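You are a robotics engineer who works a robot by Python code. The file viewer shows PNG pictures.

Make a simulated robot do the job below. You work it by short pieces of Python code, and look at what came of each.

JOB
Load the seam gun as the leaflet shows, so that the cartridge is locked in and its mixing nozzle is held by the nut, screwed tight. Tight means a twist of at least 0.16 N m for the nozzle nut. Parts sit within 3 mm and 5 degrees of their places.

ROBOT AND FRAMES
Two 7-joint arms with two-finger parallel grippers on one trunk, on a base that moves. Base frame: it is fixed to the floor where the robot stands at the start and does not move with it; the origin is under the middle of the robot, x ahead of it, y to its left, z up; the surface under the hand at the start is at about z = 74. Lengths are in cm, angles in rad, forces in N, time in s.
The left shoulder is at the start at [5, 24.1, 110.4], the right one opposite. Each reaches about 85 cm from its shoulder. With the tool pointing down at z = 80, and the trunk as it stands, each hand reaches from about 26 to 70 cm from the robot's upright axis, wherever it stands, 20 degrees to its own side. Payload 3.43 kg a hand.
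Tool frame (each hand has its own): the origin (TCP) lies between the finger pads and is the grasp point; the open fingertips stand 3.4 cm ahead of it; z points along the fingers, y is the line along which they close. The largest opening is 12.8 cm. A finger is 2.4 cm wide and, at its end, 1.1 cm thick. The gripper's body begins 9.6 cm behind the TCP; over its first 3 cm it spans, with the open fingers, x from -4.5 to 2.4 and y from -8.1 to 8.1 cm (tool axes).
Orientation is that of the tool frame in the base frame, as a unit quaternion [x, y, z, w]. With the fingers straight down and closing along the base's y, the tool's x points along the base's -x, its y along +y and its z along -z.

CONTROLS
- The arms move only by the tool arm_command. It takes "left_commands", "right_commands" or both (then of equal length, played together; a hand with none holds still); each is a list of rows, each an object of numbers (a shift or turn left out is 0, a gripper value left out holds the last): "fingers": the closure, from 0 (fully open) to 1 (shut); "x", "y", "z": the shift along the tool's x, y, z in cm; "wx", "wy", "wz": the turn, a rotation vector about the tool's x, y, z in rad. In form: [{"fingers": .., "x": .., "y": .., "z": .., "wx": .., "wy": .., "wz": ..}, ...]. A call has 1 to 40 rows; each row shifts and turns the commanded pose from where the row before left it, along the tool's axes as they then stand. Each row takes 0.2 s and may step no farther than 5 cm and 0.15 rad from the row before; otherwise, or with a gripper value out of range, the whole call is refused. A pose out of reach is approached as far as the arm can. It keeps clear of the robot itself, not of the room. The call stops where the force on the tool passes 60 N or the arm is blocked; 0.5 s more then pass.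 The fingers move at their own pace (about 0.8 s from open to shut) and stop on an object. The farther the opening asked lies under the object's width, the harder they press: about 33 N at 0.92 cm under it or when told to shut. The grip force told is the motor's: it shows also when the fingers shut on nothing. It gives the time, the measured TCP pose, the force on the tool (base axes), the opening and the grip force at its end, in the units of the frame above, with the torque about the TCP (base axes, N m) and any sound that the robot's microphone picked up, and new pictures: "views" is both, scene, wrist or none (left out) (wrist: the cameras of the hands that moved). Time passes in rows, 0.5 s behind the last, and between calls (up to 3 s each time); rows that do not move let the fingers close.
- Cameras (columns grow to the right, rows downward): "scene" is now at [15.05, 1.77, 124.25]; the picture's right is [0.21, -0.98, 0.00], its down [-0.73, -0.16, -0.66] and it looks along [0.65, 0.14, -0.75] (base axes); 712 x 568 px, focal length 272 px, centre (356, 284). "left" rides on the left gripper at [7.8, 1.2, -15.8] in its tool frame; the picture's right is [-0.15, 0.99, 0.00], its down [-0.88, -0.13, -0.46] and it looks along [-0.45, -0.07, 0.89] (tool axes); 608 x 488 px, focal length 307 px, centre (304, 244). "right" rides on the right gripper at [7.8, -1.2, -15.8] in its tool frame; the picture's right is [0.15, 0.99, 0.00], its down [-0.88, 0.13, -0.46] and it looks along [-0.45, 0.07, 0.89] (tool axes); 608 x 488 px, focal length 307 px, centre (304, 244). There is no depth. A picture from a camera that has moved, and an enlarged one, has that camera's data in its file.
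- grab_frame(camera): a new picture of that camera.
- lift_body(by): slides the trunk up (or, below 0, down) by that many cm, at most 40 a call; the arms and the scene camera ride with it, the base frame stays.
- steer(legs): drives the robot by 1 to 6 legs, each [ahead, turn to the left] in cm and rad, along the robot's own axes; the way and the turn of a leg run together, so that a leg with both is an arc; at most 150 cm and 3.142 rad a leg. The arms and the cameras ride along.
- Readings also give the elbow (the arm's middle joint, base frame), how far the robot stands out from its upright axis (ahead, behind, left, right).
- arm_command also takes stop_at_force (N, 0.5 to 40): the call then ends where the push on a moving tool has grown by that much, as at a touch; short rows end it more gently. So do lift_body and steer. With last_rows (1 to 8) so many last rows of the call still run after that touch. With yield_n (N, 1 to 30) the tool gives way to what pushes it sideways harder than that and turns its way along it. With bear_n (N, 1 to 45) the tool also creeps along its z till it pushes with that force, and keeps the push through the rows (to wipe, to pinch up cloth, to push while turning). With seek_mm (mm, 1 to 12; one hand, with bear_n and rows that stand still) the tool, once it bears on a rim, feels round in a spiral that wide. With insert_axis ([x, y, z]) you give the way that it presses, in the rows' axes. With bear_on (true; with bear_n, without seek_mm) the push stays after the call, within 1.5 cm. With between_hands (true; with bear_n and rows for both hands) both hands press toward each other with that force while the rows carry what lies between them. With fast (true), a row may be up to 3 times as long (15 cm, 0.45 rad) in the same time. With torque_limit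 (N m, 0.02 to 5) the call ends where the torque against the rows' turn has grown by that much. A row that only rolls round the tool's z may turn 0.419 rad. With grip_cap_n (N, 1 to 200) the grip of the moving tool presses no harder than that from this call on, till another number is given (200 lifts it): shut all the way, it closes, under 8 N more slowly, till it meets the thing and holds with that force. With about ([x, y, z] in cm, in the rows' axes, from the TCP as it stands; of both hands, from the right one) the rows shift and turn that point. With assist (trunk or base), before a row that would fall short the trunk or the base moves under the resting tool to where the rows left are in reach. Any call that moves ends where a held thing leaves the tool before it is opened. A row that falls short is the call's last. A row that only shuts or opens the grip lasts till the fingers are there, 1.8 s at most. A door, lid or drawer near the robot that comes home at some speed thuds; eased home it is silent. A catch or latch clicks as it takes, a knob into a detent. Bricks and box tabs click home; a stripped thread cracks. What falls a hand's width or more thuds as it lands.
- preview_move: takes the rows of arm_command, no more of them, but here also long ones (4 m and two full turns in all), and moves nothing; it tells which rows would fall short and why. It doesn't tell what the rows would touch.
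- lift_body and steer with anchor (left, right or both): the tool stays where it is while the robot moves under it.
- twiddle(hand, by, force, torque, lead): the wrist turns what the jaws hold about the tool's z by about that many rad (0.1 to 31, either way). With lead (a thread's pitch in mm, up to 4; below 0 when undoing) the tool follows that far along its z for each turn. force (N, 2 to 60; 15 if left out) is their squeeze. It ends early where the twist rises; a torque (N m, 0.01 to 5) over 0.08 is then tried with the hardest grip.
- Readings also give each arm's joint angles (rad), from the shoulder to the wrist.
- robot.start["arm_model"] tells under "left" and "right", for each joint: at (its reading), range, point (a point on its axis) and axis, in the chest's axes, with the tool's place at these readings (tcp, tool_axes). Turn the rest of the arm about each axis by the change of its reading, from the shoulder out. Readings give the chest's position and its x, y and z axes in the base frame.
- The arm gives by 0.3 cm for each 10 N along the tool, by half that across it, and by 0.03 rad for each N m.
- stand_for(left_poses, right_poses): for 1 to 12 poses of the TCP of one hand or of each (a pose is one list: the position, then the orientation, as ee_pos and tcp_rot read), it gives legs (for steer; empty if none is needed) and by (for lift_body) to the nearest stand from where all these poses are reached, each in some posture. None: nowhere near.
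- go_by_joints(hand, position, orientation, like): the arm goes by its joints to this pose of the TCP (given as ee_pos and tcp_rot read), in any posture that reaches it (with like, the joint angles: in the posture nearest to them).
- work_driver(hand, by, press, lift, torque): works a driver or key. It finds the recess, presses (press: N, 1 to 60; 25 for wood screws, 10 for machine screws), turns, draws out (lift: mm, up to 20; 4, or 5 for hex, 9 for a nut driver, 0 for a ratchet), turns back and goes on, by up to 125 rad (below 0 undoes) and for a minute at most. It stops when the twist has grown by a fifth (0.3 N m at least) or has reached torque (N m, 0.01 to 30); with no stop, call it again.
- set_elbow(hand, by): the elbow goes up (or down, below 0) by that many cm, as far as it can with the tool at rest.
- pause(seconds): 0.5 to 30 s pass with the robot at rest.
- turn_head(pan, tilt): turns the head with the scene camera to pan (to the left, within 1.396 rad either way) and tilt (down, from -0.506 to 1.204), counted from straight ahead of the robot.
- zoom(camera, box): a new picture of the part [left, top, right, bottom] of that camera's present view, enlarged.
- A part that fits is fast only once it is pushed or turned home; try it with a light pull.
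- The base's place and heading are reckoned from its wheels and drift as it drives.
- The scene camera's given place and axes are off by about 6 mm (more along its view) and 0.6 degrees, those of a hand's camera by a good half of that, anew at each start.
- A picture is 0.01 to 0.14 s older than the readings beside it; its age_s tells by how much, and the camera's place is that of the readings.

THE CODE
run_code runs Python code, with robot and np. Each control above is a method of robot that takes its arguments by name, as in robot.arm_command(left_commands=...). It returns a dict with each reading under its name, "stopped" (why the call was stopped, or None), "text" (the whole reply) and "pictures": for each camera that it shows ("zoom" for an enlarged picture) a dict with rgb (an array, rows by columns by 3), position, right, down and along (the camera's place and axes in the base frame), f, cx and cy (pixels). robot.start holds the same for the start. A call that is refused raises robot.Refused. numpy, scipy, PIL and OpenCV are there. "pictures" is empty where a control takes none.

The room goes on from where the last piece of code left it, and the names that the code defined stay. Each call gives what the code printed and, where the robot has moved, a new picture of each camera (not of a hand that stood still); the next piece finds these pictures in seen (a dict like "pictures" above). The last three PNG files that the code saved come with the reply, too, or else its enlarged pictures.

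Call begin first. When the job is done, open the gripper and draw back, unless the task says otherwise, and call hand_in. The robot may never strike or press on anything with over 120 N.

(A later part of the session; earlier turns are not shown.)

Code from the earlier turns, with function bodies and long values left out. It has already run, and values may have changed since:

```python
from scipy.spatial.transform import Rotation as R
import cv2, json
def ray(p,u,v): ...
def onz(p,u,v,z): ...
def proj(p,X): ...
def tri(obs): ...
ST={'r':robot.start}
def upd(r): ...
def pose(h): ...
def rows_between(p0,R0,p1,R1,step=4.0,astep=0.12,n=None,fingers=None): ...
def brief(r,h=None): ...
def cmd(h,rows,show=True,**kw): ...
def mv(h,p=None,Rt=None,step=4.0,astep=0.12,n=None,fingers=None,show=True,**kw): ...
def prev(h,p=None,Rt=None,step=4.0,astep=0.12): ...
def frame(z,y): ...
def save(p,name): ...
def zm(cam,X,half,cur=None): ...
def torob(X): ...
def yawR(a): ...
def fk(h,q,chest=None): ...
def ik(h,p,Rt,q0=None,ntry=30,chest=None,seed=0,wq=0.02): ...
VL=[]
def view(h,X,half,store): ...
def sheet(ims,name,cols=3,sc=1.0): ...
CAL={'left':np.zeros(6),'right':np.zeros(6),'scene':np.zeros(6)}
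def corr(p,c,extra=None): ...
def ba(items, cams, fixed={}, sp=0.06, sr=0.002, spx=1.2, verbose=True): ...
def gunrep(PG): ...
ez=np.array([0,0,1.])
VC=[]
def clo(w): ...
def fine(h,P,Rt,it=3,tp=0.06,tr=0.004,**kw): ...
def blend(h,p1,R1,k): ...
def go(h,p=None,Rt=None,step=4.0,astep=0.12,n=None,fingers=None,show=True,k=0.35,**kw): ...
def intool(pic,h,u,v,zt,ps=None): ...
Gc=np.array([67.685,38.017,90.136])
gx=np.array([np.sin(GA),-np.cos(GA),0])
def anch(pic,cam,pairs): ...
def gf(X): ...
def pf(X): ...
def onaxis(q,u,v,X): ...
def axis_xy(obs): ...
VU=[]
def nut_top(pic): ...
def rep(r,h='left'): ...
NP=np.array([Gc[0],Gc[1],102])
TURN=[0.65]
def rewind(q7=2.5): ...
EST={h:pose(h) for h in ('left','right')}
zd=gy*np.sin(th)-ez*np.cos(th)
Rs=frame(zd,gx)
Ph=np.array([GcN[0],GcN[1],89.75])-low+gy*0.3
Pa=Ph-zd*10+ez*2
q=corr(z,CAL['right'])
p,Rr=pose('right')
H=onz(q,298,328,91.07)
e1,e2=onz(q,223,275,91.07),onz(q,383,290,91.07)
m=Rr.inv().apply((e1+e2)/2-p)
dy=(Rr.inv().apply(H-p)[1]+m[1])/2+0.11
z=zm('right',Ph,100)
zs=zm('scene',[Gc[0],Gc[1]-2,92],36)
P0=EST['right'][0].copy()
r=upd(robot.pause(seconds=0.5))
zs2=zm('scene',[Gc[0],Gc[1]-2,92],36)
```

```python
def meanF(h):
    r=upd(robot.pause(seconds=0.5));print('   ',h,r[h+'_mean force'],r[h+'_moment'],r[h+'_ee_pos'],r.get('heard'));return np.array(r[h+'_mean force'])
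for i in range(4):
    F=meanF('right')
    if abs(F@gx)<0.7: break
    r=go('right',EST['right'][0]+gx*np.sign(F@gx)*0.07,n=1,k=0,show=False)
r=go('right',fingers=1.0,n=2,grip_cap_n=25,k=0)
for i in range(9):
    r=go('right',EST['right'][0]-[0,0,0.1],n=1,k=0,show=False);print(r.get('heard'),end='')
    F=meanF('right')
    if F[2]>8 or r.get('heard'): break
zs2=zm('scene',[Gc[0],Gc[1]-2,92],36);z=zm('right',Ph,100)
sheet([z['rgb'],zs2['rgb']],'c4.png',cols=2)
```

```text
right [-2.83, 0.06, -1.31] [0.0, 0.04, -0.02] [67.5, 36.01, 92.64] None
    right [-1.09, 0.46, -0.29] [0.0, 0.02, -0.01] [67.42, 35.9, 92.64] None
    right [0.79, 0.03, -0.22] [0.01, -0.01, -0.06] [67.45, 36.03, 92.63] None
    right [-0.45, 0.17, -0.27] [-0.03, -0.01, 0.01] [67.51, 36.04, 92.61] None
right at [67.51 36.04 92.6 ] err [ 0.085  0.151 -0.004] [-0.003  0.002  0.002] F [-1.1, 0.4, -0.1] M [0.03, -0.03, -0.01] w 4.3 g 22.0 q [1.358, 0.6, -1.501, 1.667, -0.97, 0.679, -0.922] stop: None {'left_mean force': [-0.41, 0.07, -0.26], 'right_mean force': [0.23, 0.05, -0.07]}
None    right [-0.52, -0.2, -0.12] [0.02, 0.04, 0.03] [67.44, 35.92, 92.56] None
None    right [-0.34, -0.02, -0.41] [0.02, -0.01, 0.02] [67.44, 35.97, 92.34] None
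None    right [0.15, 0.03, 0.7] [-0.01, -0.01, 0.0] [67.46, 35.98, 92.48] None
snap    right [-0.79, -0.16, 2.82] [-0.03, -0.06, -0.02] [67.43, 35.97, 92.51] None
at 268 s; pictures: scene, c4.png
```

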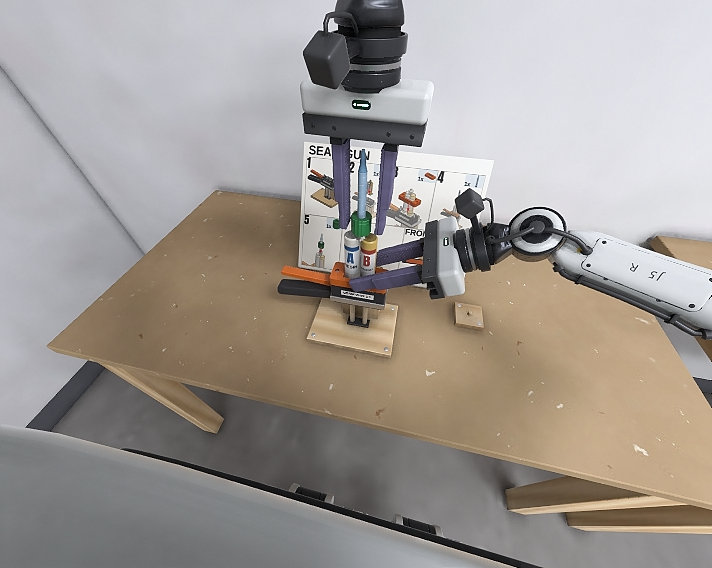

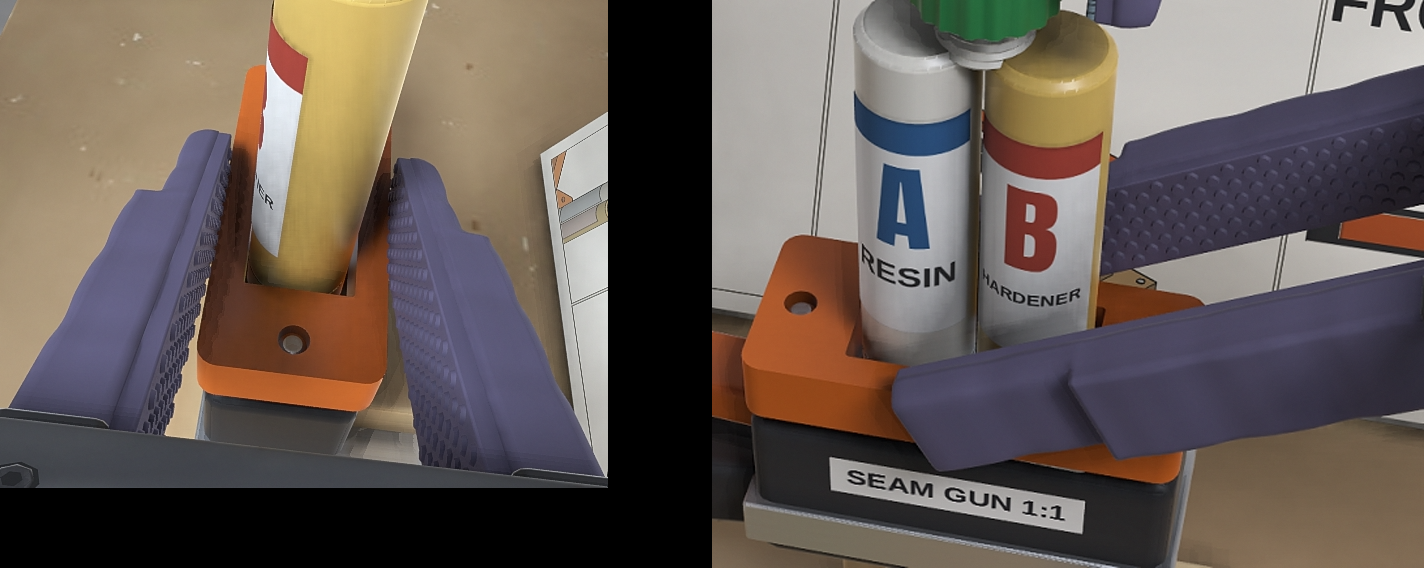

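```python
for i in range(6):
    r=go('right',EST['right'][0]-[0,0,0.15],n=1,k=0,show=False)
    F=meanF('right')
    if F[2]>13: break
def nutxy(show=None):
    p,Rr=pose('left')
    z=robot.zoom(camera='left',box=[254,175,354,255])['pictures']['zoom']
    im=np.asarray(z['rgb']).astype(float);g=((im[...,1]-im[...,0]>12)&(im[...,1]-im[...,2]>6)).astype(np.uint8)
    g=cv2.morphologyEx(g,cv2.MORPH_OPEN,np.ones((5,5),np.uint8))
    n,l,st,_=cv2.connectedComponentsWithStats(g);k=1+np.argmax(st[1:,4]);ys,xs=np.nonzero(l==k)
    hull=cv2.convexHull(np.c_[xs,ys].astype(np.int32));M=cv2.moments(hull);u,v=M['m10']/M['m00'],M['m01']/M['m00']
    if show is not None:
        o=np.ascontiguousarray(np.asarray(z['rgb']).astype(np.uint8));cv2.polylines(o,[hull],True,(255,0,0),1);show.append(o)
    # fixed camera-to-tool geometry (free of reading noise)
    d=CT@np.array([(u-z['cx'])/z['f'],(v-z['cy'])/z['f'],1]);zt=ZN[0]
    X=CP+d*(zt-CP[2])/d[2]
    return X[:2],Rr,M['m00']
# mean camera pose in the tool frame
Bs=[];Ps=[]
for v in VL+VC+VU:
    q=corr(v['z'],CAL['left']);p,Rr=v['pose']
    Bs.append(R.from_matrix(Rr.inv().as_matrix()@np.column_stack([q['right'],q['down'],q['along']])));Ps.append(Rr.inv().apply(q['position']-p))
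CT=R.concatenate(Bs).mean().as_matrix();CP=np.median(Ps,0);print(CP,np.std(Ps,0))
ZN=[2.75]
ims=[];D=[]
r=cmd('left',[dict(fingers=clo(4.6))],show=False)
for q7 in (2.5,1.0,-0.6,-2.2,-0.6,1.0,2.5):
    d=q7-ST['r']['left_joint angles'][6];n=int(np.ceil(abs(d)/0.25))
    r=cmd('left',[dict(wz=-d/n)]*n+[{}],show=False)
    X,Rr,A=nutxy(ims);D.append((X,Rr));print(r['left_joint angles'],X,A,r['left_ee_pos'],r.get('heard'))
A=np.vstack([np.c_[np.eye(2),Rr.inv().as_matrix()[:2,:2]] for X,Rr in D]);b=np.concatenate([X for X,_ in D])
sol=np.linalg.lstsq(A,b,rcond=None)[0];print('axis in cam',sol[:2],'nut-axis world',sol[2:],'res',b-A@sol)
sheet(ims[:4],'d1.png',cols=2)
```

```text
right [-0.71, 0.1, 5.68] [-0.06, 0.0, 0.02] [67.43, 35.97, 92.51] None
    right [-1.32, -0.33, 7.49] [-0.06, -0.03, 0.04] [67.43, 35.96, 92.51] None
    right [-1.41, -0.69, 10.66] [-0.11, -0.02, 0.01] [67.43, 35.96, 92.5] None
    right [-1.55, -0.65, 12.28] [-0.09, 0.03, 0.07] [67.42, 35.96, 92.5] None
    right [-1.36, -1.13, 14.12] [-0.1, 0.08, 0.02] [67.42, 35.96, 92.49] None
[  7.598   1.136 -15.744] [0.101 0.105 0.075]
[2.34, 0.278, -2.121, 1.461, 2.337, -1.429, 2.431] [-0.226 -0.093] 78406.0 [67.61, 37.83, 104.78] None
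[2.182, 0.347, -1.881, 1.464, 2.142, -1.557, 1.103] [-0.197  0.189] 77921.5 [67.63, 37.79, 104.73] None
[2.019, 0.379, -1.644, 1.466, 1.972, -1.7, -0.527] [0.094 0.145] 80256.5 [67.59, 37.85, 104.47] None
[1.913, 0.377, -1.492, 1.459, 1.871, -1.798, -2.164] [-0.005 -0.203] 79427.0 [67.62, 37.87, 104.43] None
[2.014, 0.372, -1.639, 1.459, 1.965, -1.709, -0.632] [0.123 0.032] 79794.0 [67.71, 37.94, 104.52] None
[2.157, 0.351, -1.841, 1.459, 2.112, -1.587, 0.944] [-0.19   0.235] 79953.5 [67.66, 37.93, 104.54] None
[2.316, 0.293, -2.082, 1.464, 2.302, -1.445, 2.4] [-0.297 -0.091] 78784.5 [67.66, 37.98, 104.51] None
axis in cam [-0.081  0.007] nut-axis world [0.142 0.165] res [ 0.048 -0.001  0.009  0.004 -0.018  0.038 -0.005 -0.008  0.001 -0.054 -0.017  0.031 -0.018 -0.01 ]
at 286 s; pictures: scene, left, d1.png
```

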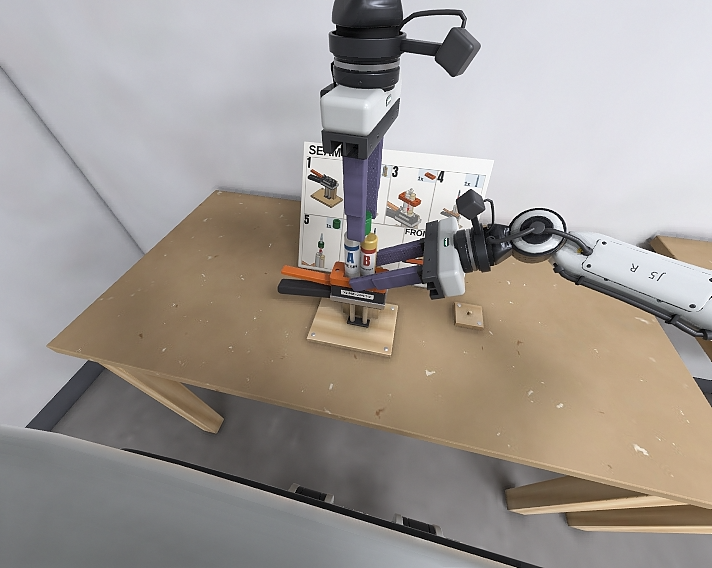

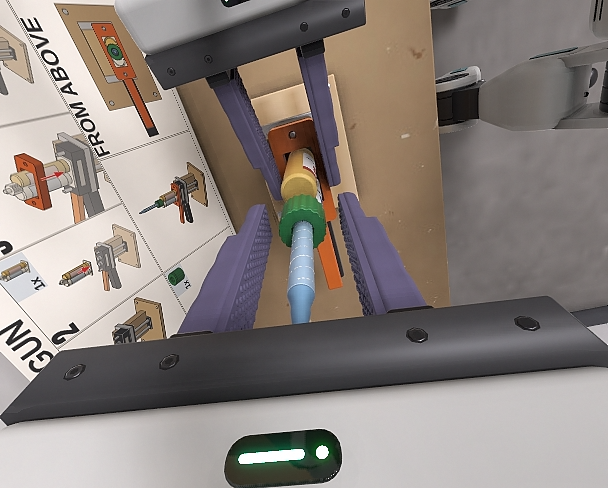

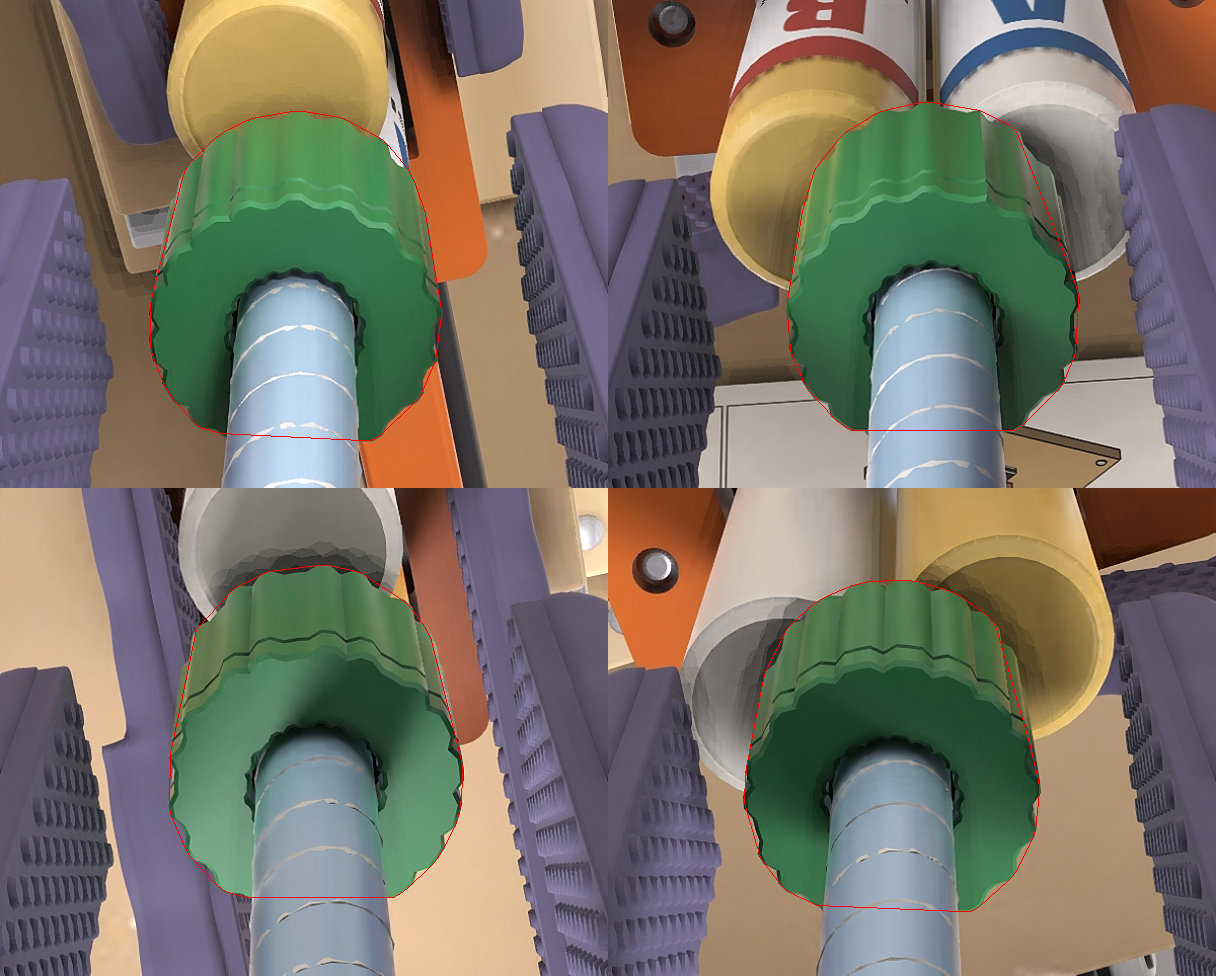

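```python
AX=sol[:2].copy()
def shiftW(dw,h='left',**kw):
    d=pose(h)[1].inv().apply(dw);return cmd(h,[dict(x=float(d[0]),y=float(d[1]),z=float(d[2])),{}],show=False,**kw)
shiftW([sol[2],sol[3],0])
def rollto(q7,st=0.25):
    d=q7-ST['r']['left_joint angles'][6];n=max(1,int(np.ceil(abs(d)/st)))
    return cmd('left',[dict(wz=-d/n)]*n+[{}],show=False)
def survey(qs):
    D=[]
    for q7 in qs:
        r=rollto(q7);X,Rr,A=nutxy();D.append((X,Rr));print(r['left_joint angles'][6],X,'world off',Rr.apply(np.r_[X-AX,0])[:2],r['left_ee_pos'],r.get('heard'))
    A=np.vstack([np.c_[np.eye(2),Rr.inv().as_matrix()[:2,:2]] for X,Rr in D]);b=np.concatenate([X for X,_ in D])
    sol=np.linalg.lstsq(A,b,rcond=None)[0];print('axis in cam',sol[:2],'nut-axis world',sol[2:],'res',b-A@sol);return sol
sol=survey((1.0,-0.6,-2.2,-0.6,1.0,2.6))
```

```text
1.086 [-0.102  0.026] world off [0.024 0.016] [67.75, 38.08, 104.58] None
-0.536 [-0.146  0.042] world off [ 0.019 -0.071] [67.66, 38.17, 104.57] None
-2.159 [-0.058  0.046] world off [ 0.009 -0.044] [67.68, 38.16, 104.6] None
-0.628 [-0.074 -0.023] world off [-0.027  0.017] [67.73, 37.98, 104.52] None
0.939 [-0.102 -0.015] world off [ 0.014 -0.027] [67.73, 38.0, 104.52] None
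2.48 [-0.077  0.029] world off [-0.022  0.   ] [67.75, 38.0, 104.56] None
axis in cam [-0.09   0.019] nut-axis world [-0.    -0.018] res [-0.01   0.024 -0.038  0.019  0.027  0.01   0.033 -0.048 -0.007 -0.017 -0.005  0.013]
at 297 s; pictures: scene, left, 524_zoom.png, 526_zoom.png, 528_zoom.png
```

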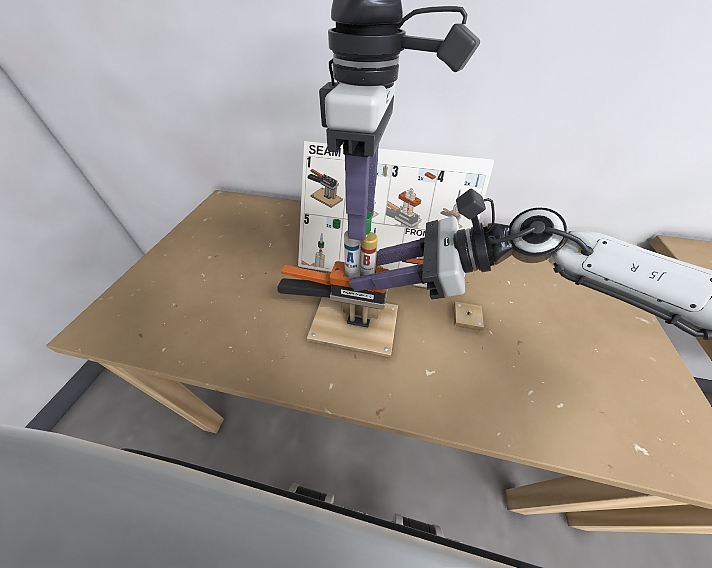

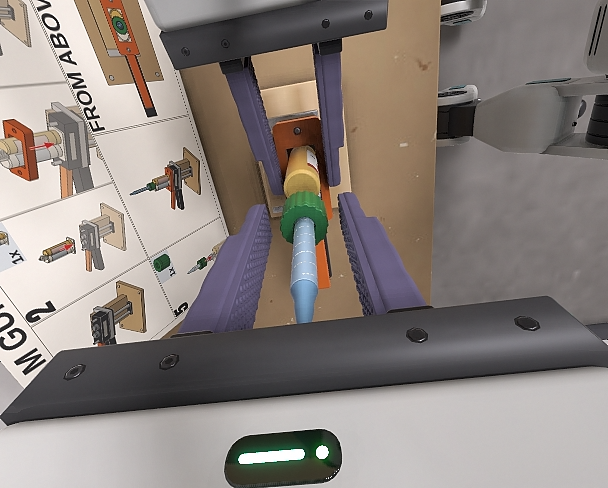

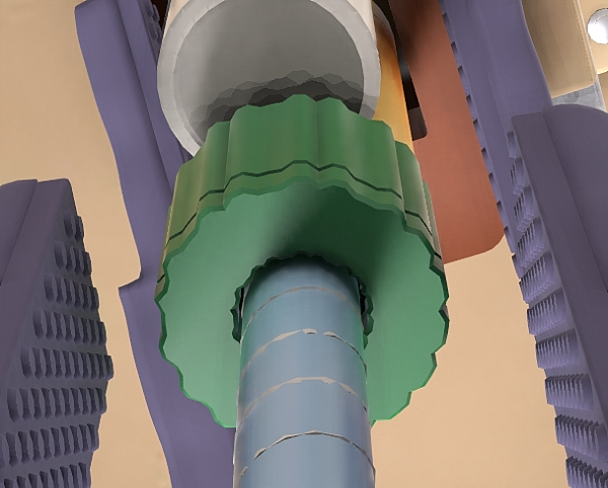

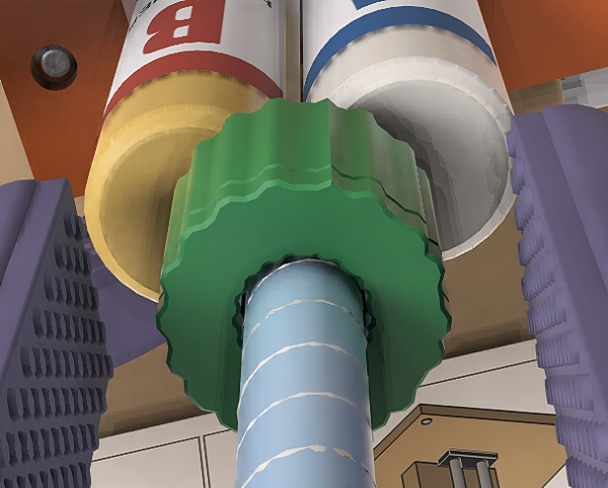

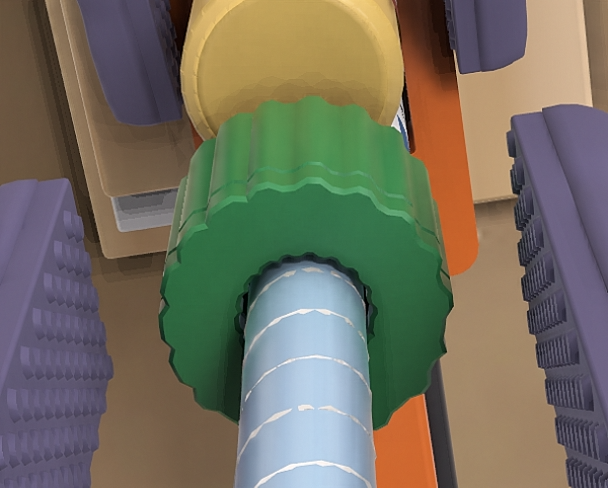

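```python
AX=sol[:2].copy()
def rep2(r):
    print('q7',r['left_joint angles'][6],'z',r['left_ee_pos'][2],'F',r.get('left_mean force',r['left_wrist_force']),'M',r['left_moment'],'w',r['left_width'],'g',r['left_grasp_force'],'| R',r.get('right_mean force',r['right_wrist_force']),r['right_moment'],'|',r.get('heard'),r['stopped'])
def grip(cap):
    r=cmd('left',[dict(fingers=clo(3.5))],show=False)
    r=cmd('left',[dict(fingers=1.0),{},{}],show=False,grip_cap_n=cap);rep2(r);return r
def stroke(qend=-2.55,lead=0.035,tl=0.1,seg=0.75,st=0.125):
    tot=0
    while ST['r']['left_joint angles'][6]>qend+0.1:
        q0=ST['r']['left_joint angles'][6];d=min(seg,q0-qend);n=int(np.ceil(d/st))
        r=cmd('left',[dict(wz=d/n,z=lead*d/n)]*n+[{},{}],show=False,torque_limit=tl);rep2(r)
        F=np.array(r.get('left_mean force',r['left_wrist_force']))
        if r['stopped'] or r.get('heard') or np.hypot(*F[:2])>2.5 or abs(F[2])>6: TURN.append(tot+q0-r['left_joint angles'][6]);return False
        tot+=d
    TURN.append(tot);return True
zs0=zm('scene',NP,26)
r=grip(12)
ok=stroke()
zs=zm('scene',NP,26);print(ok,TURN)
sheet([zs0['rgb'],zs['rgb']],'e1.png',cols=2)
```

```text
q7 2.485 z 104.53 F [-0.24, -0.25, 0.03] M [0.0, 0.08, -0.01] w 2.93 g 10.2 | R [-2.03, -1.35, 12.29] [0.16, 0.01, 0.03] | None None
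q7 1.798 z 104.51 F [-0.57, 0.28, 1.29] M [0.0, 0.06, 0.02] w 2.93 g 9.5 | R [-1.28, -1.33, 12.25] [0.13, 0.01, 0.01] | None None
q7 1.087 z 104.51 F [0.24, -0.37, 0.21] M [-0.01, -0.1, 0.02] w 2.93 g 9.4 | R [-1.83, -2.02, 12.4] [0.13, -0.02, 0.0] | None None
q7 0.38 z 104.48 F [-0.88, 0.04, -0.29] M [-0.02, 0.11, 0.04] w 2.93 g 10.1 | R [-2.01, -1.38, 11.73] [0.11, 0.0, 0.02] | None None
q7 -0.349 z 104.45 F [-1.04, -0.11, -0.02] M [-0.06, 0.07, 0.01] w 2.93 g 9.0 | R [-2.2, -1.51, 12.48] [0.11, -0.01, -0.03] | None None
q7 -1.073 z 104.44 F [0.01, 0.56, -0.57] M [-0.01, -0.01, 0.02] w 2.93 g 9.5 | R [-2.31, -1.76, 12.85] [0.23, -0.04, 0.02] | None None
q7 -1.808 z 104.42 F [0.61, 0.05, -3.83] M [0.02, -0.03, -0.02] w 2.93 g 9.7 | R [-3.12, -1.81, 12.52] [0.16, 0.0, -0.06] | None None
q7 -2.536 z 104.4 F [0.6, -0.03, -3.64] M [0.0, -0.05, 0.02] w 2.93 g 9.6 | R [-3.28, -1.74, 12.94] [0.14, -0.01, -0.03] | None None
True [0.65, 1.5, 5.242]
at 312 s; pictures: scene, left, e1.png
```

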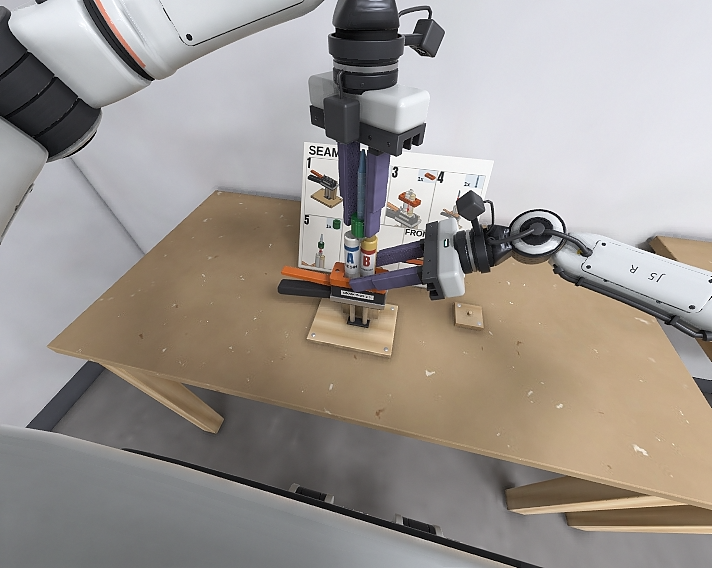

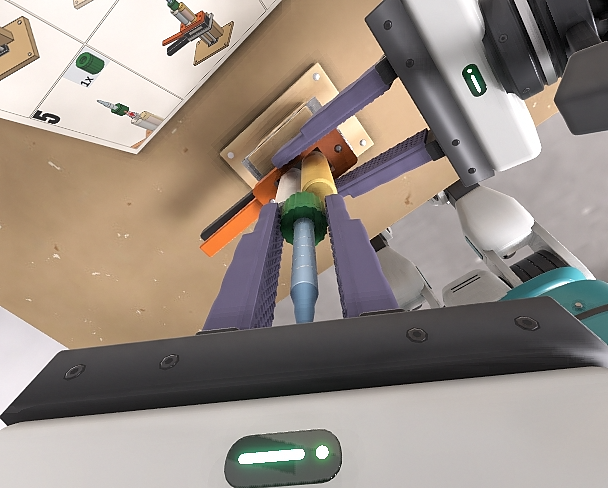

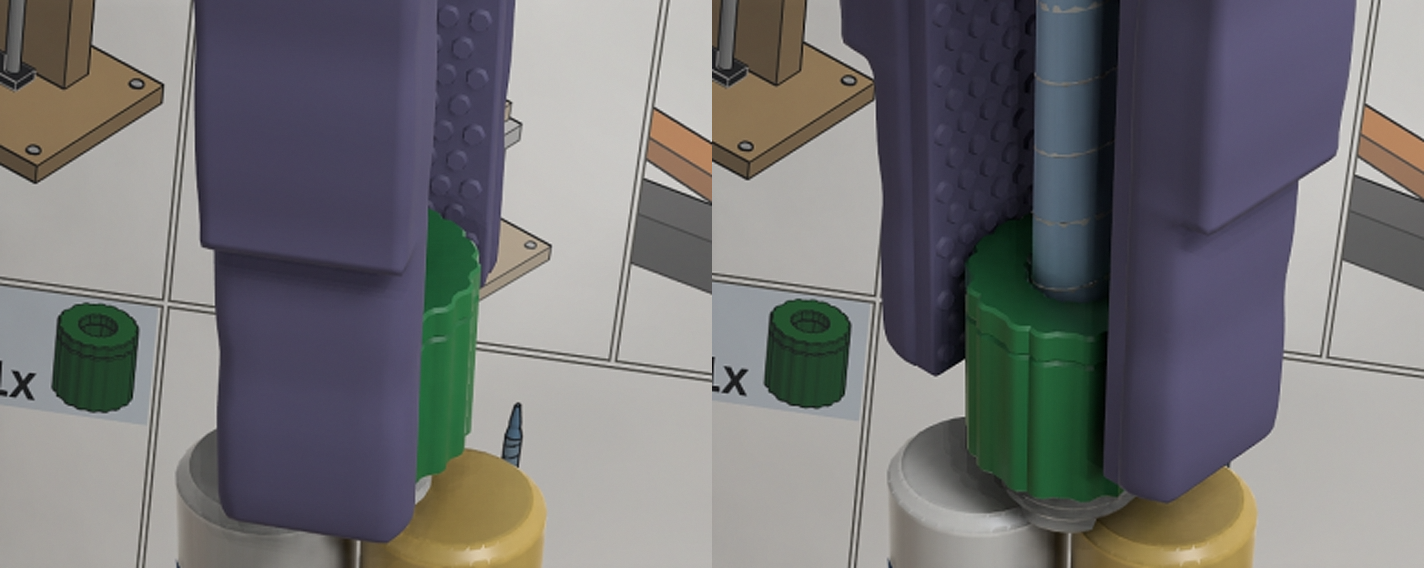

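```python
def recentre():
    r=cmd('left',[dict(fingers=clo(4.4))],show=False);rep2(r)
    sol=survey((-2.2,-0.6,1.0,2.7))
    if np.linalg.norm(sol[2:])>0.025: shiftW([sol[2],sol[3],0])
    return sol
sol=recentre()
r=grip(12)
ok=stroke(lead=0.042)
zs=zm('scene',NP,26);print(ok,TURN)
save(zs,'e2.png')
```

```text
q7 -2.534 z 104.44 F [-0.01, 0.03, -2.02] M [-0.04, 0.01, 0.01] w 4.34 g 0.0 | R [-1.81, -1.76, 12.64] [0.12, 0.05, 0.01] | None None
-2.203 [ 0.018 -0.089] world off [0.141 0.062] [67.62, 38.03, 104.54] None
-0.639 [-0.083  0.006] world off [-0.01   0.011] [67.83, 37.99, 104.62] None
0.937 [-0.066 -0.057] world off [-0.045 -0.067] [67.81, 38.02, 104.66] None
2.588 [-0.056 -0.031] world off [ 0.047 -0.039] [67.78, 37.97, 104.62] None
axis in cam [-0.048 -0.042] nut-axis world [ 0.029 -0.01 ] res [ 0.036 -0.046 -0.035  0.018  0.013 -0.013 -0.015  0.041]
q7 2.583 z 104.58 F [-0.05, 0.1, -0.22] M [-0.05, 0.04, 0.0] w 2.97 g 10.2 | R [-2.1, -1.51, 12.4] [0.18, 0.0, 0.0] | None None
q7 1.887 z 104.56 F [-0.66, -0.17, 0.16] M [-0.03, -0.04, -0.01] w 2.97 g 10.0 | R [-2.21, -1.8, 12.59] [0.1, 0.03, 0.01] | None None
q7 1.185 z 104.46 F [-0.91, -0.18, -0.63] M [0.03, 0.04, 0.03] w 2.97 g 9.8 | R [-2.29, -0.81, 12.51] [0.16, 0.0, -0.04] | None None
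q7 0.471 z 104.44 F [-0.85, 0.54, 0.02] M [0.01, 0.05, 0.0] w 2.97 g 10.4 | R [-2.01, -1.74, 13.1] [0.19, -0.01, -0.03] | None None
q7 -0.246 z 104.41 F [-0.67, -0.25, -0.09] M [0.0, 0.09, -0.01] w 2.97 g 9.9 | R [-1.69, -1.64, 12.55] [0.2, 0.01, 0.02] | None None
q7 -0.977 z 104.37 F [-0.06, 0.05, 1.25] M [0.01, 0.04, 0.0] w 2.97 g 10.3 | R [-1.9, -1.24, 12.48] [0.19, 0.02, 0.0] | None None
q7 -1.707 z 104.35 F [-0.28, 0.43, 1.26] M [-0.02, 0.03, -0.05] w 2.97 g 9.8 | R [-1.55, -1.5, 11.99] [0.19, 0.02, -0.01] | None None
q7 -2.452 z 104.33 F [-0.65, 0.59, 3.0] M [-0.01, 0.03, 0.04] w 2.97 g 9.6 | R [-1.84, -1.27, 11.62] [0.19, 0.03, 0.04] | None None
True [0.65, 1.5, 5.242, 5.25]
at 337 s; pictures: scene, left, e2.png
```

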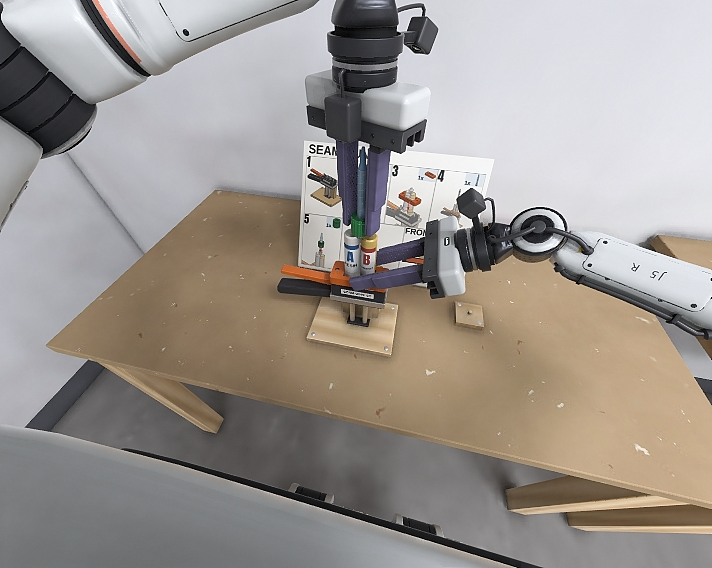

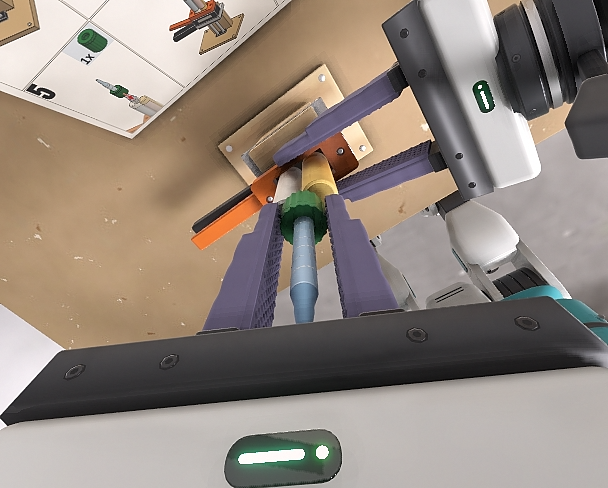

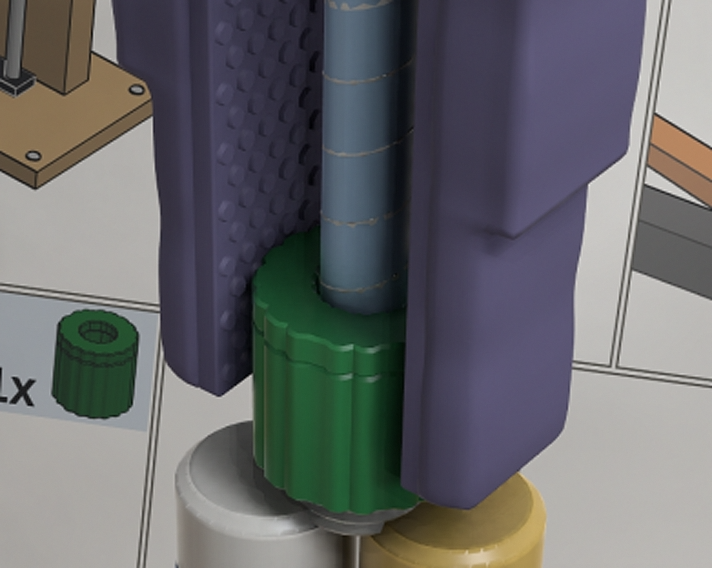

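```python
zwant=104.25
for k in range(2):
    r=cmd('left',[dict(fingers=clo(4.4))],show=False);rep2(r)
    sol=survey((-2.2,-0.6,1.0,2.7))
    dz=np.clip(zwant-ST['r']['left_ee_pos'][2],-0.3,0.1)
    shiftW([sol[2],sol[3],dz])
    r=grip(12)
    ok=stroke(lead=0.034);zwant-=0.17
    if not ok: break
zs=zm('scene',NP,26);print(ok,TURN)
save(zs,'e3.png')
```

```text
q7 -2.45 z 104.21 F [-0.4, 0.79, 2.19] M [0.01, 0.0, -0.01] w 4.35 g 0.1 | R [-1.55, -1.4, 11.9] [0.18, 0.06, 0.01] | None None
-2.204 [-0.188 -0.055] world off [-0.064  0.105] [67.79, 38.03, 104.23] None
-0.628 [-0.139 -0.089] world off [-0.118 -0.011] [67.89, 38.14, 103.96] None
0.942 [-0.046  0.041] world off [-0.036  0.033] [67.81, 37.97, 104.12] None
2.588 [-0.148  0.015] world off [0.01  0.057] [67.69, 38.12, 104.09] None
axis in cam [-0.126 -0.022] nut-axis world [-0.052  0.042] res [ 0.002 -0.012 -0.036 -0.004  0.018  0.036  0.016 -0.019]
q7 2.585 z 104.14 F [0.05, -0.07, 0.03] M [0.03, 0.03, -0.06] w 2.97 g 9.9 | R [-1.99, -1.49, 12.5] [0.18, 0.03, 0.01] | None None
q7 1.901 z 104.14 F [0.5, 0.27, -0.12] M [-0.04, -0.07, 0.03] w 2.97 g 9.7 | R [-2.43, -1.51, 12.22] [0.19, -0.04, -0.06] | None None
q7 1.187 z 104.26 F [0.62, -0.5, -3.35] M [0.01, 0.05, 0.02] w 2.97 g 10.0 | R [-3.09, -1.94, 12.8] [0.17, -0.04, -0.02] | None None
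q7 0.476 z 104.15 F [0.61, -1.85, -3.2] M [-0.01, -0.02, -0.01] w 2.97 g 10.0 | R [-3.04, -1.08, 12.93] [0.14, -0.01, -0.02] | None None
q7 -0.258 z 104.08 F [-1.05, -0.47, -3.75] M [-0.01, 0.04, 0.0] w 2.97 g 9.5 | R [-3.02, -1.44, 12.39] [0.16, 0.03, -0.01] | None None
q7 -0.977 z 104.2 F [-0.82, -0.74, -3.72] M [0.0, -0.05, 0.02] w 2.97 g 10.0 | R [-2.97, -2.06, 13.08] [0.22, -0.01, -0.04] | None None
q7 -1.716 z 104.13 F [-1.25, 0.32, -3.41] M [0.02, 0.04, 0.03] w 2.97 g 10.3 | R [-2.55, -1.65, 12.69] [0.2, 0.03, 0.01] | None None
q7 -2.447 z 104.21 F [-0.27, 0.28, -5.63] M [0.01, 0.03, 0.02] w 2.97 g 9.5 | R [-2.67, -1.67, 12.59] [0.18, -0.01, 0.0] | None None
q7 -2.55 z 104.21 F [0.03, 1.09, -4.04] M [0.06, -0.03, 0.01] w 2.97 g 9.9 | R [-3.17, -2.22, 12.66] [0.18, 0.0, -0.02] | None None
q7 -2.548 z 104.15 F [0.02, 0.32, -2.11] M [-0.01, 0.0, 0.0] w 4.37 g 0.0 | R [-2.29, -1.5, 12.35] [0.17, 0.05, 0.02] | None None
-2.208 [-0.003 -0.034] world off [0.101 0.017] [67.59, 38.0, 104.29] None
-0.632 [-0.084  0.06 ] world off [ 0.04  -0.008] [67.69, 38.15, 104.31] None
0.946 [-0.099 -0.048] world off [-0.01  -0.067] [67.68, 38.11, 104.27] None
2.588 [-0.01  -0.019] world off [ 0.03  -0.083] [67.78, 38.17, 104.21] None
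axis in cam [-0.052 -0.011] nut-axis world [ 0.037 -0.035] res [ 0.001 -0.043 -0.011  0.024 -0.001 -0.013  0.011  0.032]
q7 2.587 z 104.11 F [-0.35, 0.13, 0.47] M [0.0, 0.07, -0.01] w 2.92 g 9.8 | R [-1.62, -1.33, 12.18] [0.17, 0.05, 0.03] | None None
q7 1.885 z 104.1 F [-0.63, -0.26, -0.27] M [-0.02, 0.08, 0.02] w 2.92 g 9.9 | R [-1.64, -1.5, 12.74] [0.16, -0.01, 0.0] | None None
q7 1.182 z 104.07 F [-1.18, 0.4, -3.08] M [-0.01, 0.06, 0.02] w 2.92 g 9.7 | R [-2.13, -1.1, 12.74] [0.2, 0.03, -0.01] | None None
q7 0.464 z 104.1 F [-1.29, 0.35, -3.02] M [0.0, 0.07, 0.0] w 2.92 g 10.2 | R [-1.78, -1.94, 12.31] [0.24, -0.02, -0.02] | None None
q7 -0.262 z 104.15 F [-0.65, 0.78, -3.25] M [-0.01, 0.06, 0.0] w 2.92 g 9.9 | R [-2.27, -1.9, 13.18] [0.19, 0.06, -0.01] | None None
q7 -0.991 z 104.13 F [0.9, 0.2, -2.71] M [-0.02, 0.08, 0.0] w 2.92 g 10.1 | R [-2.47, -1.48, 13.27] [0.23, 0.03, 0.01] | None None
q7 -1.728 z 104.11 F [-0.94, 0.85, -5.49] M [-0.01, 0.02, -0.01] w 2.91 g 10.7 | R [-2.38, -1.95, 12.72] [0.17, 0.02, -0.05] | None None
q7 -2.457 z 103.95 F [-0.38, -0.06, -6.06] M [-0.02, -0.05, 0.02] w 2.91 g 9.5 | R [-2.81, -1.55, 13.4] [0.21, 0.01, -0.02] | None None
False [0.65, 1.5, 5.242, 5.25, 5.353, 5.229]
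at 384 s; pictures: scene, left, e3.png
```

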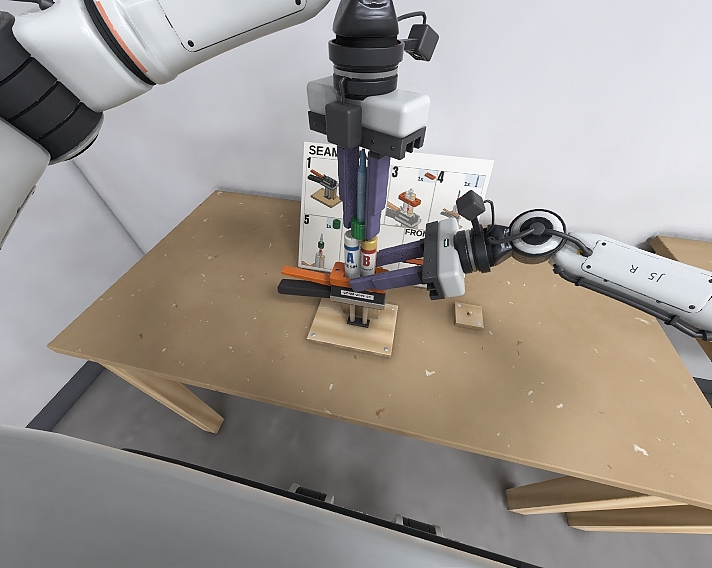

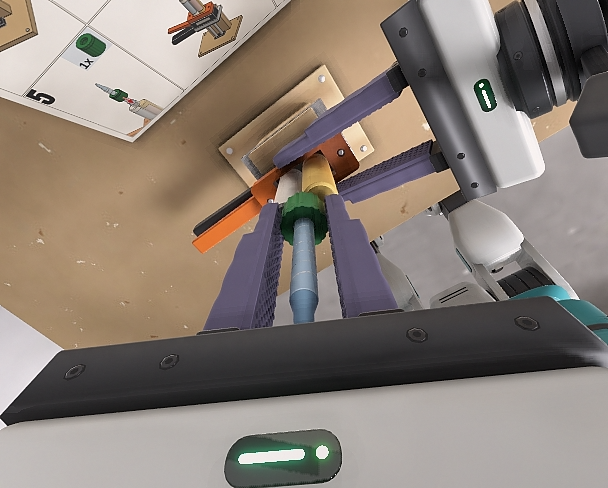

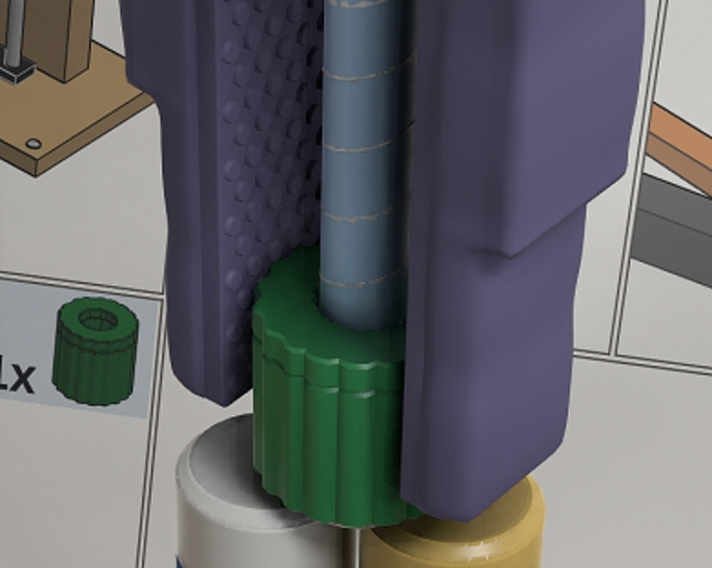

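```python
r=cmd('left',[dict(fingers=clo(4.4))],show=False);rep2(r)
shiftW([0,0,-0.25])
sol=survey((-2.2,-0.6,1.0,2.7))
shiftW([sol[2],sol[3],np.clip(103.85-ST['r']['left_ee_pos'][2],-0.2,0.1)])
r=grip(12)
ok=stroke(lead=0.048,tl=0.09,st=0.1)
zs=zm('scene',NP,26);print(ok,TURN)
save(zs,'e4.png')
```

```text
q7 -2.456 z 103.87 F [0.06, -0.07, -0.88] M [-0.03, -0.03, -0.02] w 4.4 g 0.0 | R [-1.76, -1.67, 12.72] [0.19, 0.08, 0.02] | None None
-2.197 [-0.125 -0.061] world off [-0.003  0.088] [67.76, 38.13, 103.85] None
-0.632 [-0.112 -0.018] world off [-0.043 -0.008] [67.79, 38.16, 103.85] None
0.96 [-0.044 -0.006] world off [-0.051 -0.011] [67.76, 38.19, 103.86] None
2.592 [-0.127  0.053] world off [-0.029  0.04 ] [67.78, 38.15, 103.89] None
axis in cam [-0.1   -0.008] nut-axis world [-0.032  0.026] res [ 0.013 -0.041 -0.026  0.029  0.018 -0.013 -0.005  0.026]
q7 2.59 z 103.87 F [0.0, -0.01, 1.05] M [0.0, 0.0, -0.02] w 2.92 g 9.3 | R [-1.85, -1.46, 12.21] [0.2, 0.01, -0.01] | None None
q7 1.892 z 103.88 F [-0.51, -1.24, 0.82] M [-0.01, 0.05, -0.02] w 2.92 g 9.6 | R [-1.87, -0.74, 12.04] [0.2, 0.05, 0.0] | None None
q7 1.215 z 103.84 F [-1.2, -0.6, 1.8] M [-0.01, 0.03, -0.03] w 2.92 g 9.9 | R [-1.7, -0.7, 3.0] [0.01, 0.0, -0.03] | None stopped in row 9 (left hand): the torque grew by the amount asked; the commanded pose is now the measured one
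False [0.65, 1.5, 5.242, 5.25, 5.353, 5.229, 1.4269999999999998]
at 400 s; pictures: scene, left, e4.png
```

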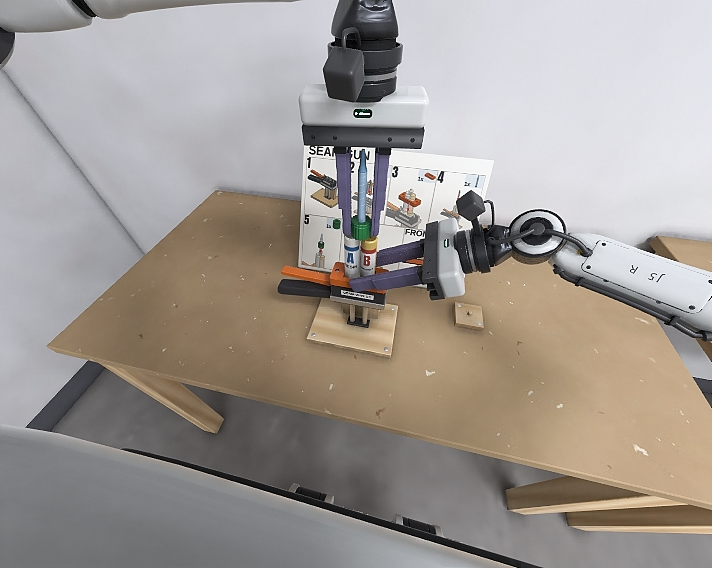

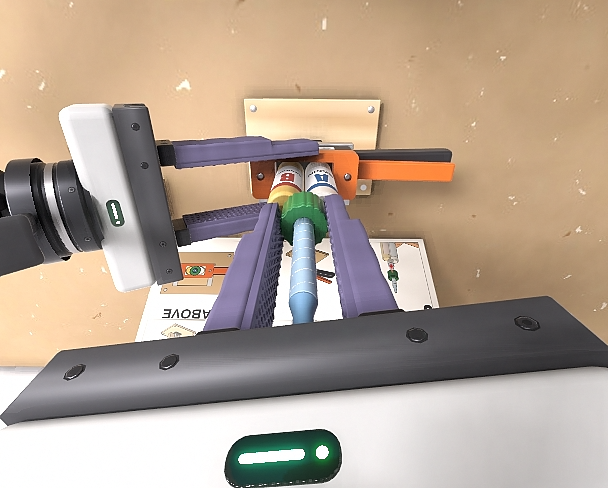

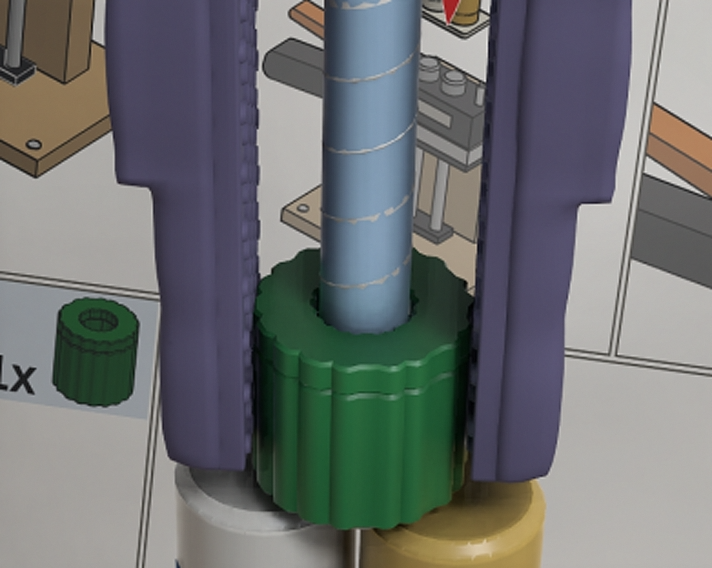

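```python
EST['right']=pose('right')
for i in range(6):
    r=go('right',EST['right'][0]-[0,0,0.17],n=1,k=0,show=False)
    F=meanF('right')
    if F[2]>12: break
    EST['right']=pose('right')
def avgM(n=6):
    Ms=[];Fs=[];hs=[]
    for i in range(n):
        r=upd(robot.pause(seconds=0.5));Ms.append(r['left_moment']);Fs.append(r['left_mean force']);hs.append(r.get('heard'))
    M=np.mean(Ms,0);print('   q7',r['left_joint angles'][6],'M',M,'sd',np.std(Ms,0)[2].round(3),'F',np.mean(Fs,0),'w',r['left_width'],'g',r['left_grasp_force'],'R',r['right_mean force'],[h for h in hs if h]);return M,np.mean(Fs,0)
M,F=avgM()
r=cmd('left',[dict(fingers=1.0),{},{}],show=False,grip_cap_n=30);rep2(r)
M,F=avgM()
for i in range(8):
    r=cmd('left',[dict(wz=0.03),{}],show=False)
    M,F=avgM(4)
    if r.get('heard') or M[2]>0.14 or np.hypot(*F[:2])>3: print(r.get('heard'));break
```

```text
right [-2.11, -0.27, 4.58] [-0.01, 0.04, -0.04] [67.42, 35.95, 92.44] None
    right [-2.96, -0.15, 7.89] [-0.11, 0.09, -0.03] [67.42, 35.94, 92.44] None
    right [-3.59, -0.72, 9.32] [-0.11, 0.1, 0.0] [67.42, 35.94, 92.44] None
    right [-3.7, -0.78, 12.91] [-0.1, 0.16, 0.0] [67.42, 35.94, 92.43] None
   q7 1.216 M [-0.012 -0.003 -0.017] sd 0.012 F [0.438 0.173 1.253] w 2.92 g 9.7 R [-4.01, -1.42, 12.72] []
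q7 1.218 z 103.85 F [0.05, 0.26, 1.37] M [-0.02, 0.01, 0.01] w 2.85 g 31.4 | R [-3.49, -0.91, 12.43] [-0.03, 0.13, 0.03] | None None
   q7 1.216 M [ 0.002  0.03  -0.005] sd 0.014 F [0.303 0.293 0.975] w 2.85 g 31.6 R [-3.57, -1.13, 12.52] []
   q7 1.189 M [ 0.018  0.02  -0.01 ] sd 0.014 F [-0.343  0.255  1.055] w 2.85 g 31.5 R [-3.68, -1.03, 12.38] []
   q7 1.166 M [-0.018  0.03   0.153] sd 0.013 F [0.237 0.075 1.01 ] w 2.85 g 31.2 R [-3.93, -1.69, 12.33] []
None
at 416 s; pictures: scene, left
```

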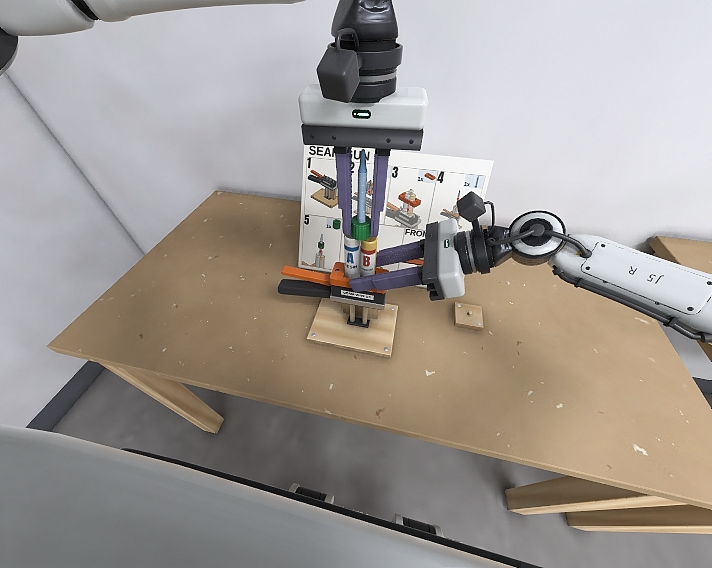

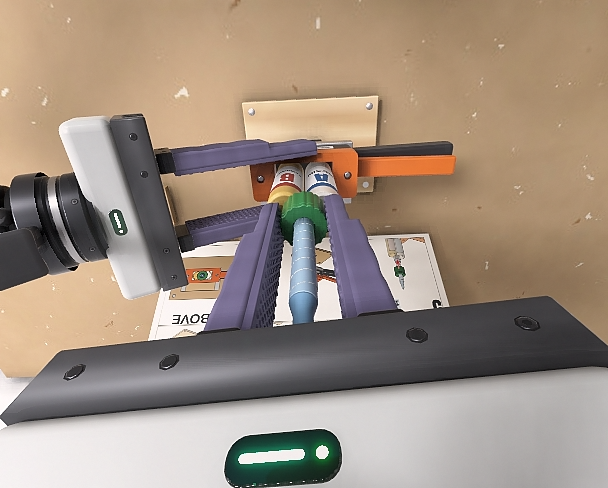

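```python
zq0=robot.zoom(camera='left',box=[254,175,354,255])['pictures']['zoom'];zs0=zm('scene',NP,26)
for i in range(14):
    r=cmd('left',[dict(wz=0.008),{}],show=False)
    M,F=avgM(4)
    if r.get('heard') or M[2]>0.215 or np.hypot(*F[:2])>3: print(r.get('heard'));break
zq=robot.zoom(camera='left',box=[254,175,354,255])['pictures']['zoom'];zs=zm('scene',NP,26)
sheet([zq0['rgb'],zs0['rgb'],zq['rgb'],zs['rgb']],'f1.png',cols=2)
```

```text
q7 1.159 M [-0.002  0.048  0.163] sd 0.004 F [-0.145 -0.245 -0.265] w 2.85 g 31.7 R [-3.92, -1.13, 12.24] []
   q7 1.147 M [-0.01   0.058  0.173] sd 0.011 F [-0.27  -0.13  -0.003] w 2.85 g 31.5 R [-3.77, -1.25, 12.23] []
   q7 1.143 M [-0.003  0.03   0.165] sd 0.017 F [-0.08  -0.175 -0.115] w 2.85 g 31.7 R [-4.49, -1.43, 12.69] []
   q7 1.131 M [0.003 0.025 0.168] sd 0.018 F [-0.242 -0.045 -0.03 ] w 2.85 g 31.2 R [-3.76, -1.85, 12.39] []
   q7 1.127 M [0.003 0.043 0.2  ] sd 0.016 F [-0.425 -0.028 -0.175] w 2.85 g 31.2 R [-4.1, -1.45, 12.21] []
   q7 1.117 M [-0.013  0.042  0.19 ] sd 0.014 F [-0.328  0.07   0.068] w 2.85 g 31.1 R [-3.89, -1.62, 12.65] []
   q7 1.114 M [-0.018  0.03   0.22 ] sd 0.023 F [-0.302 -0.028 -0.125] w 2.85 g 31.4 R [-4.11, -1.51, 12.32] []
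None
at 433 s; pictures: scene, left, f1.png
```

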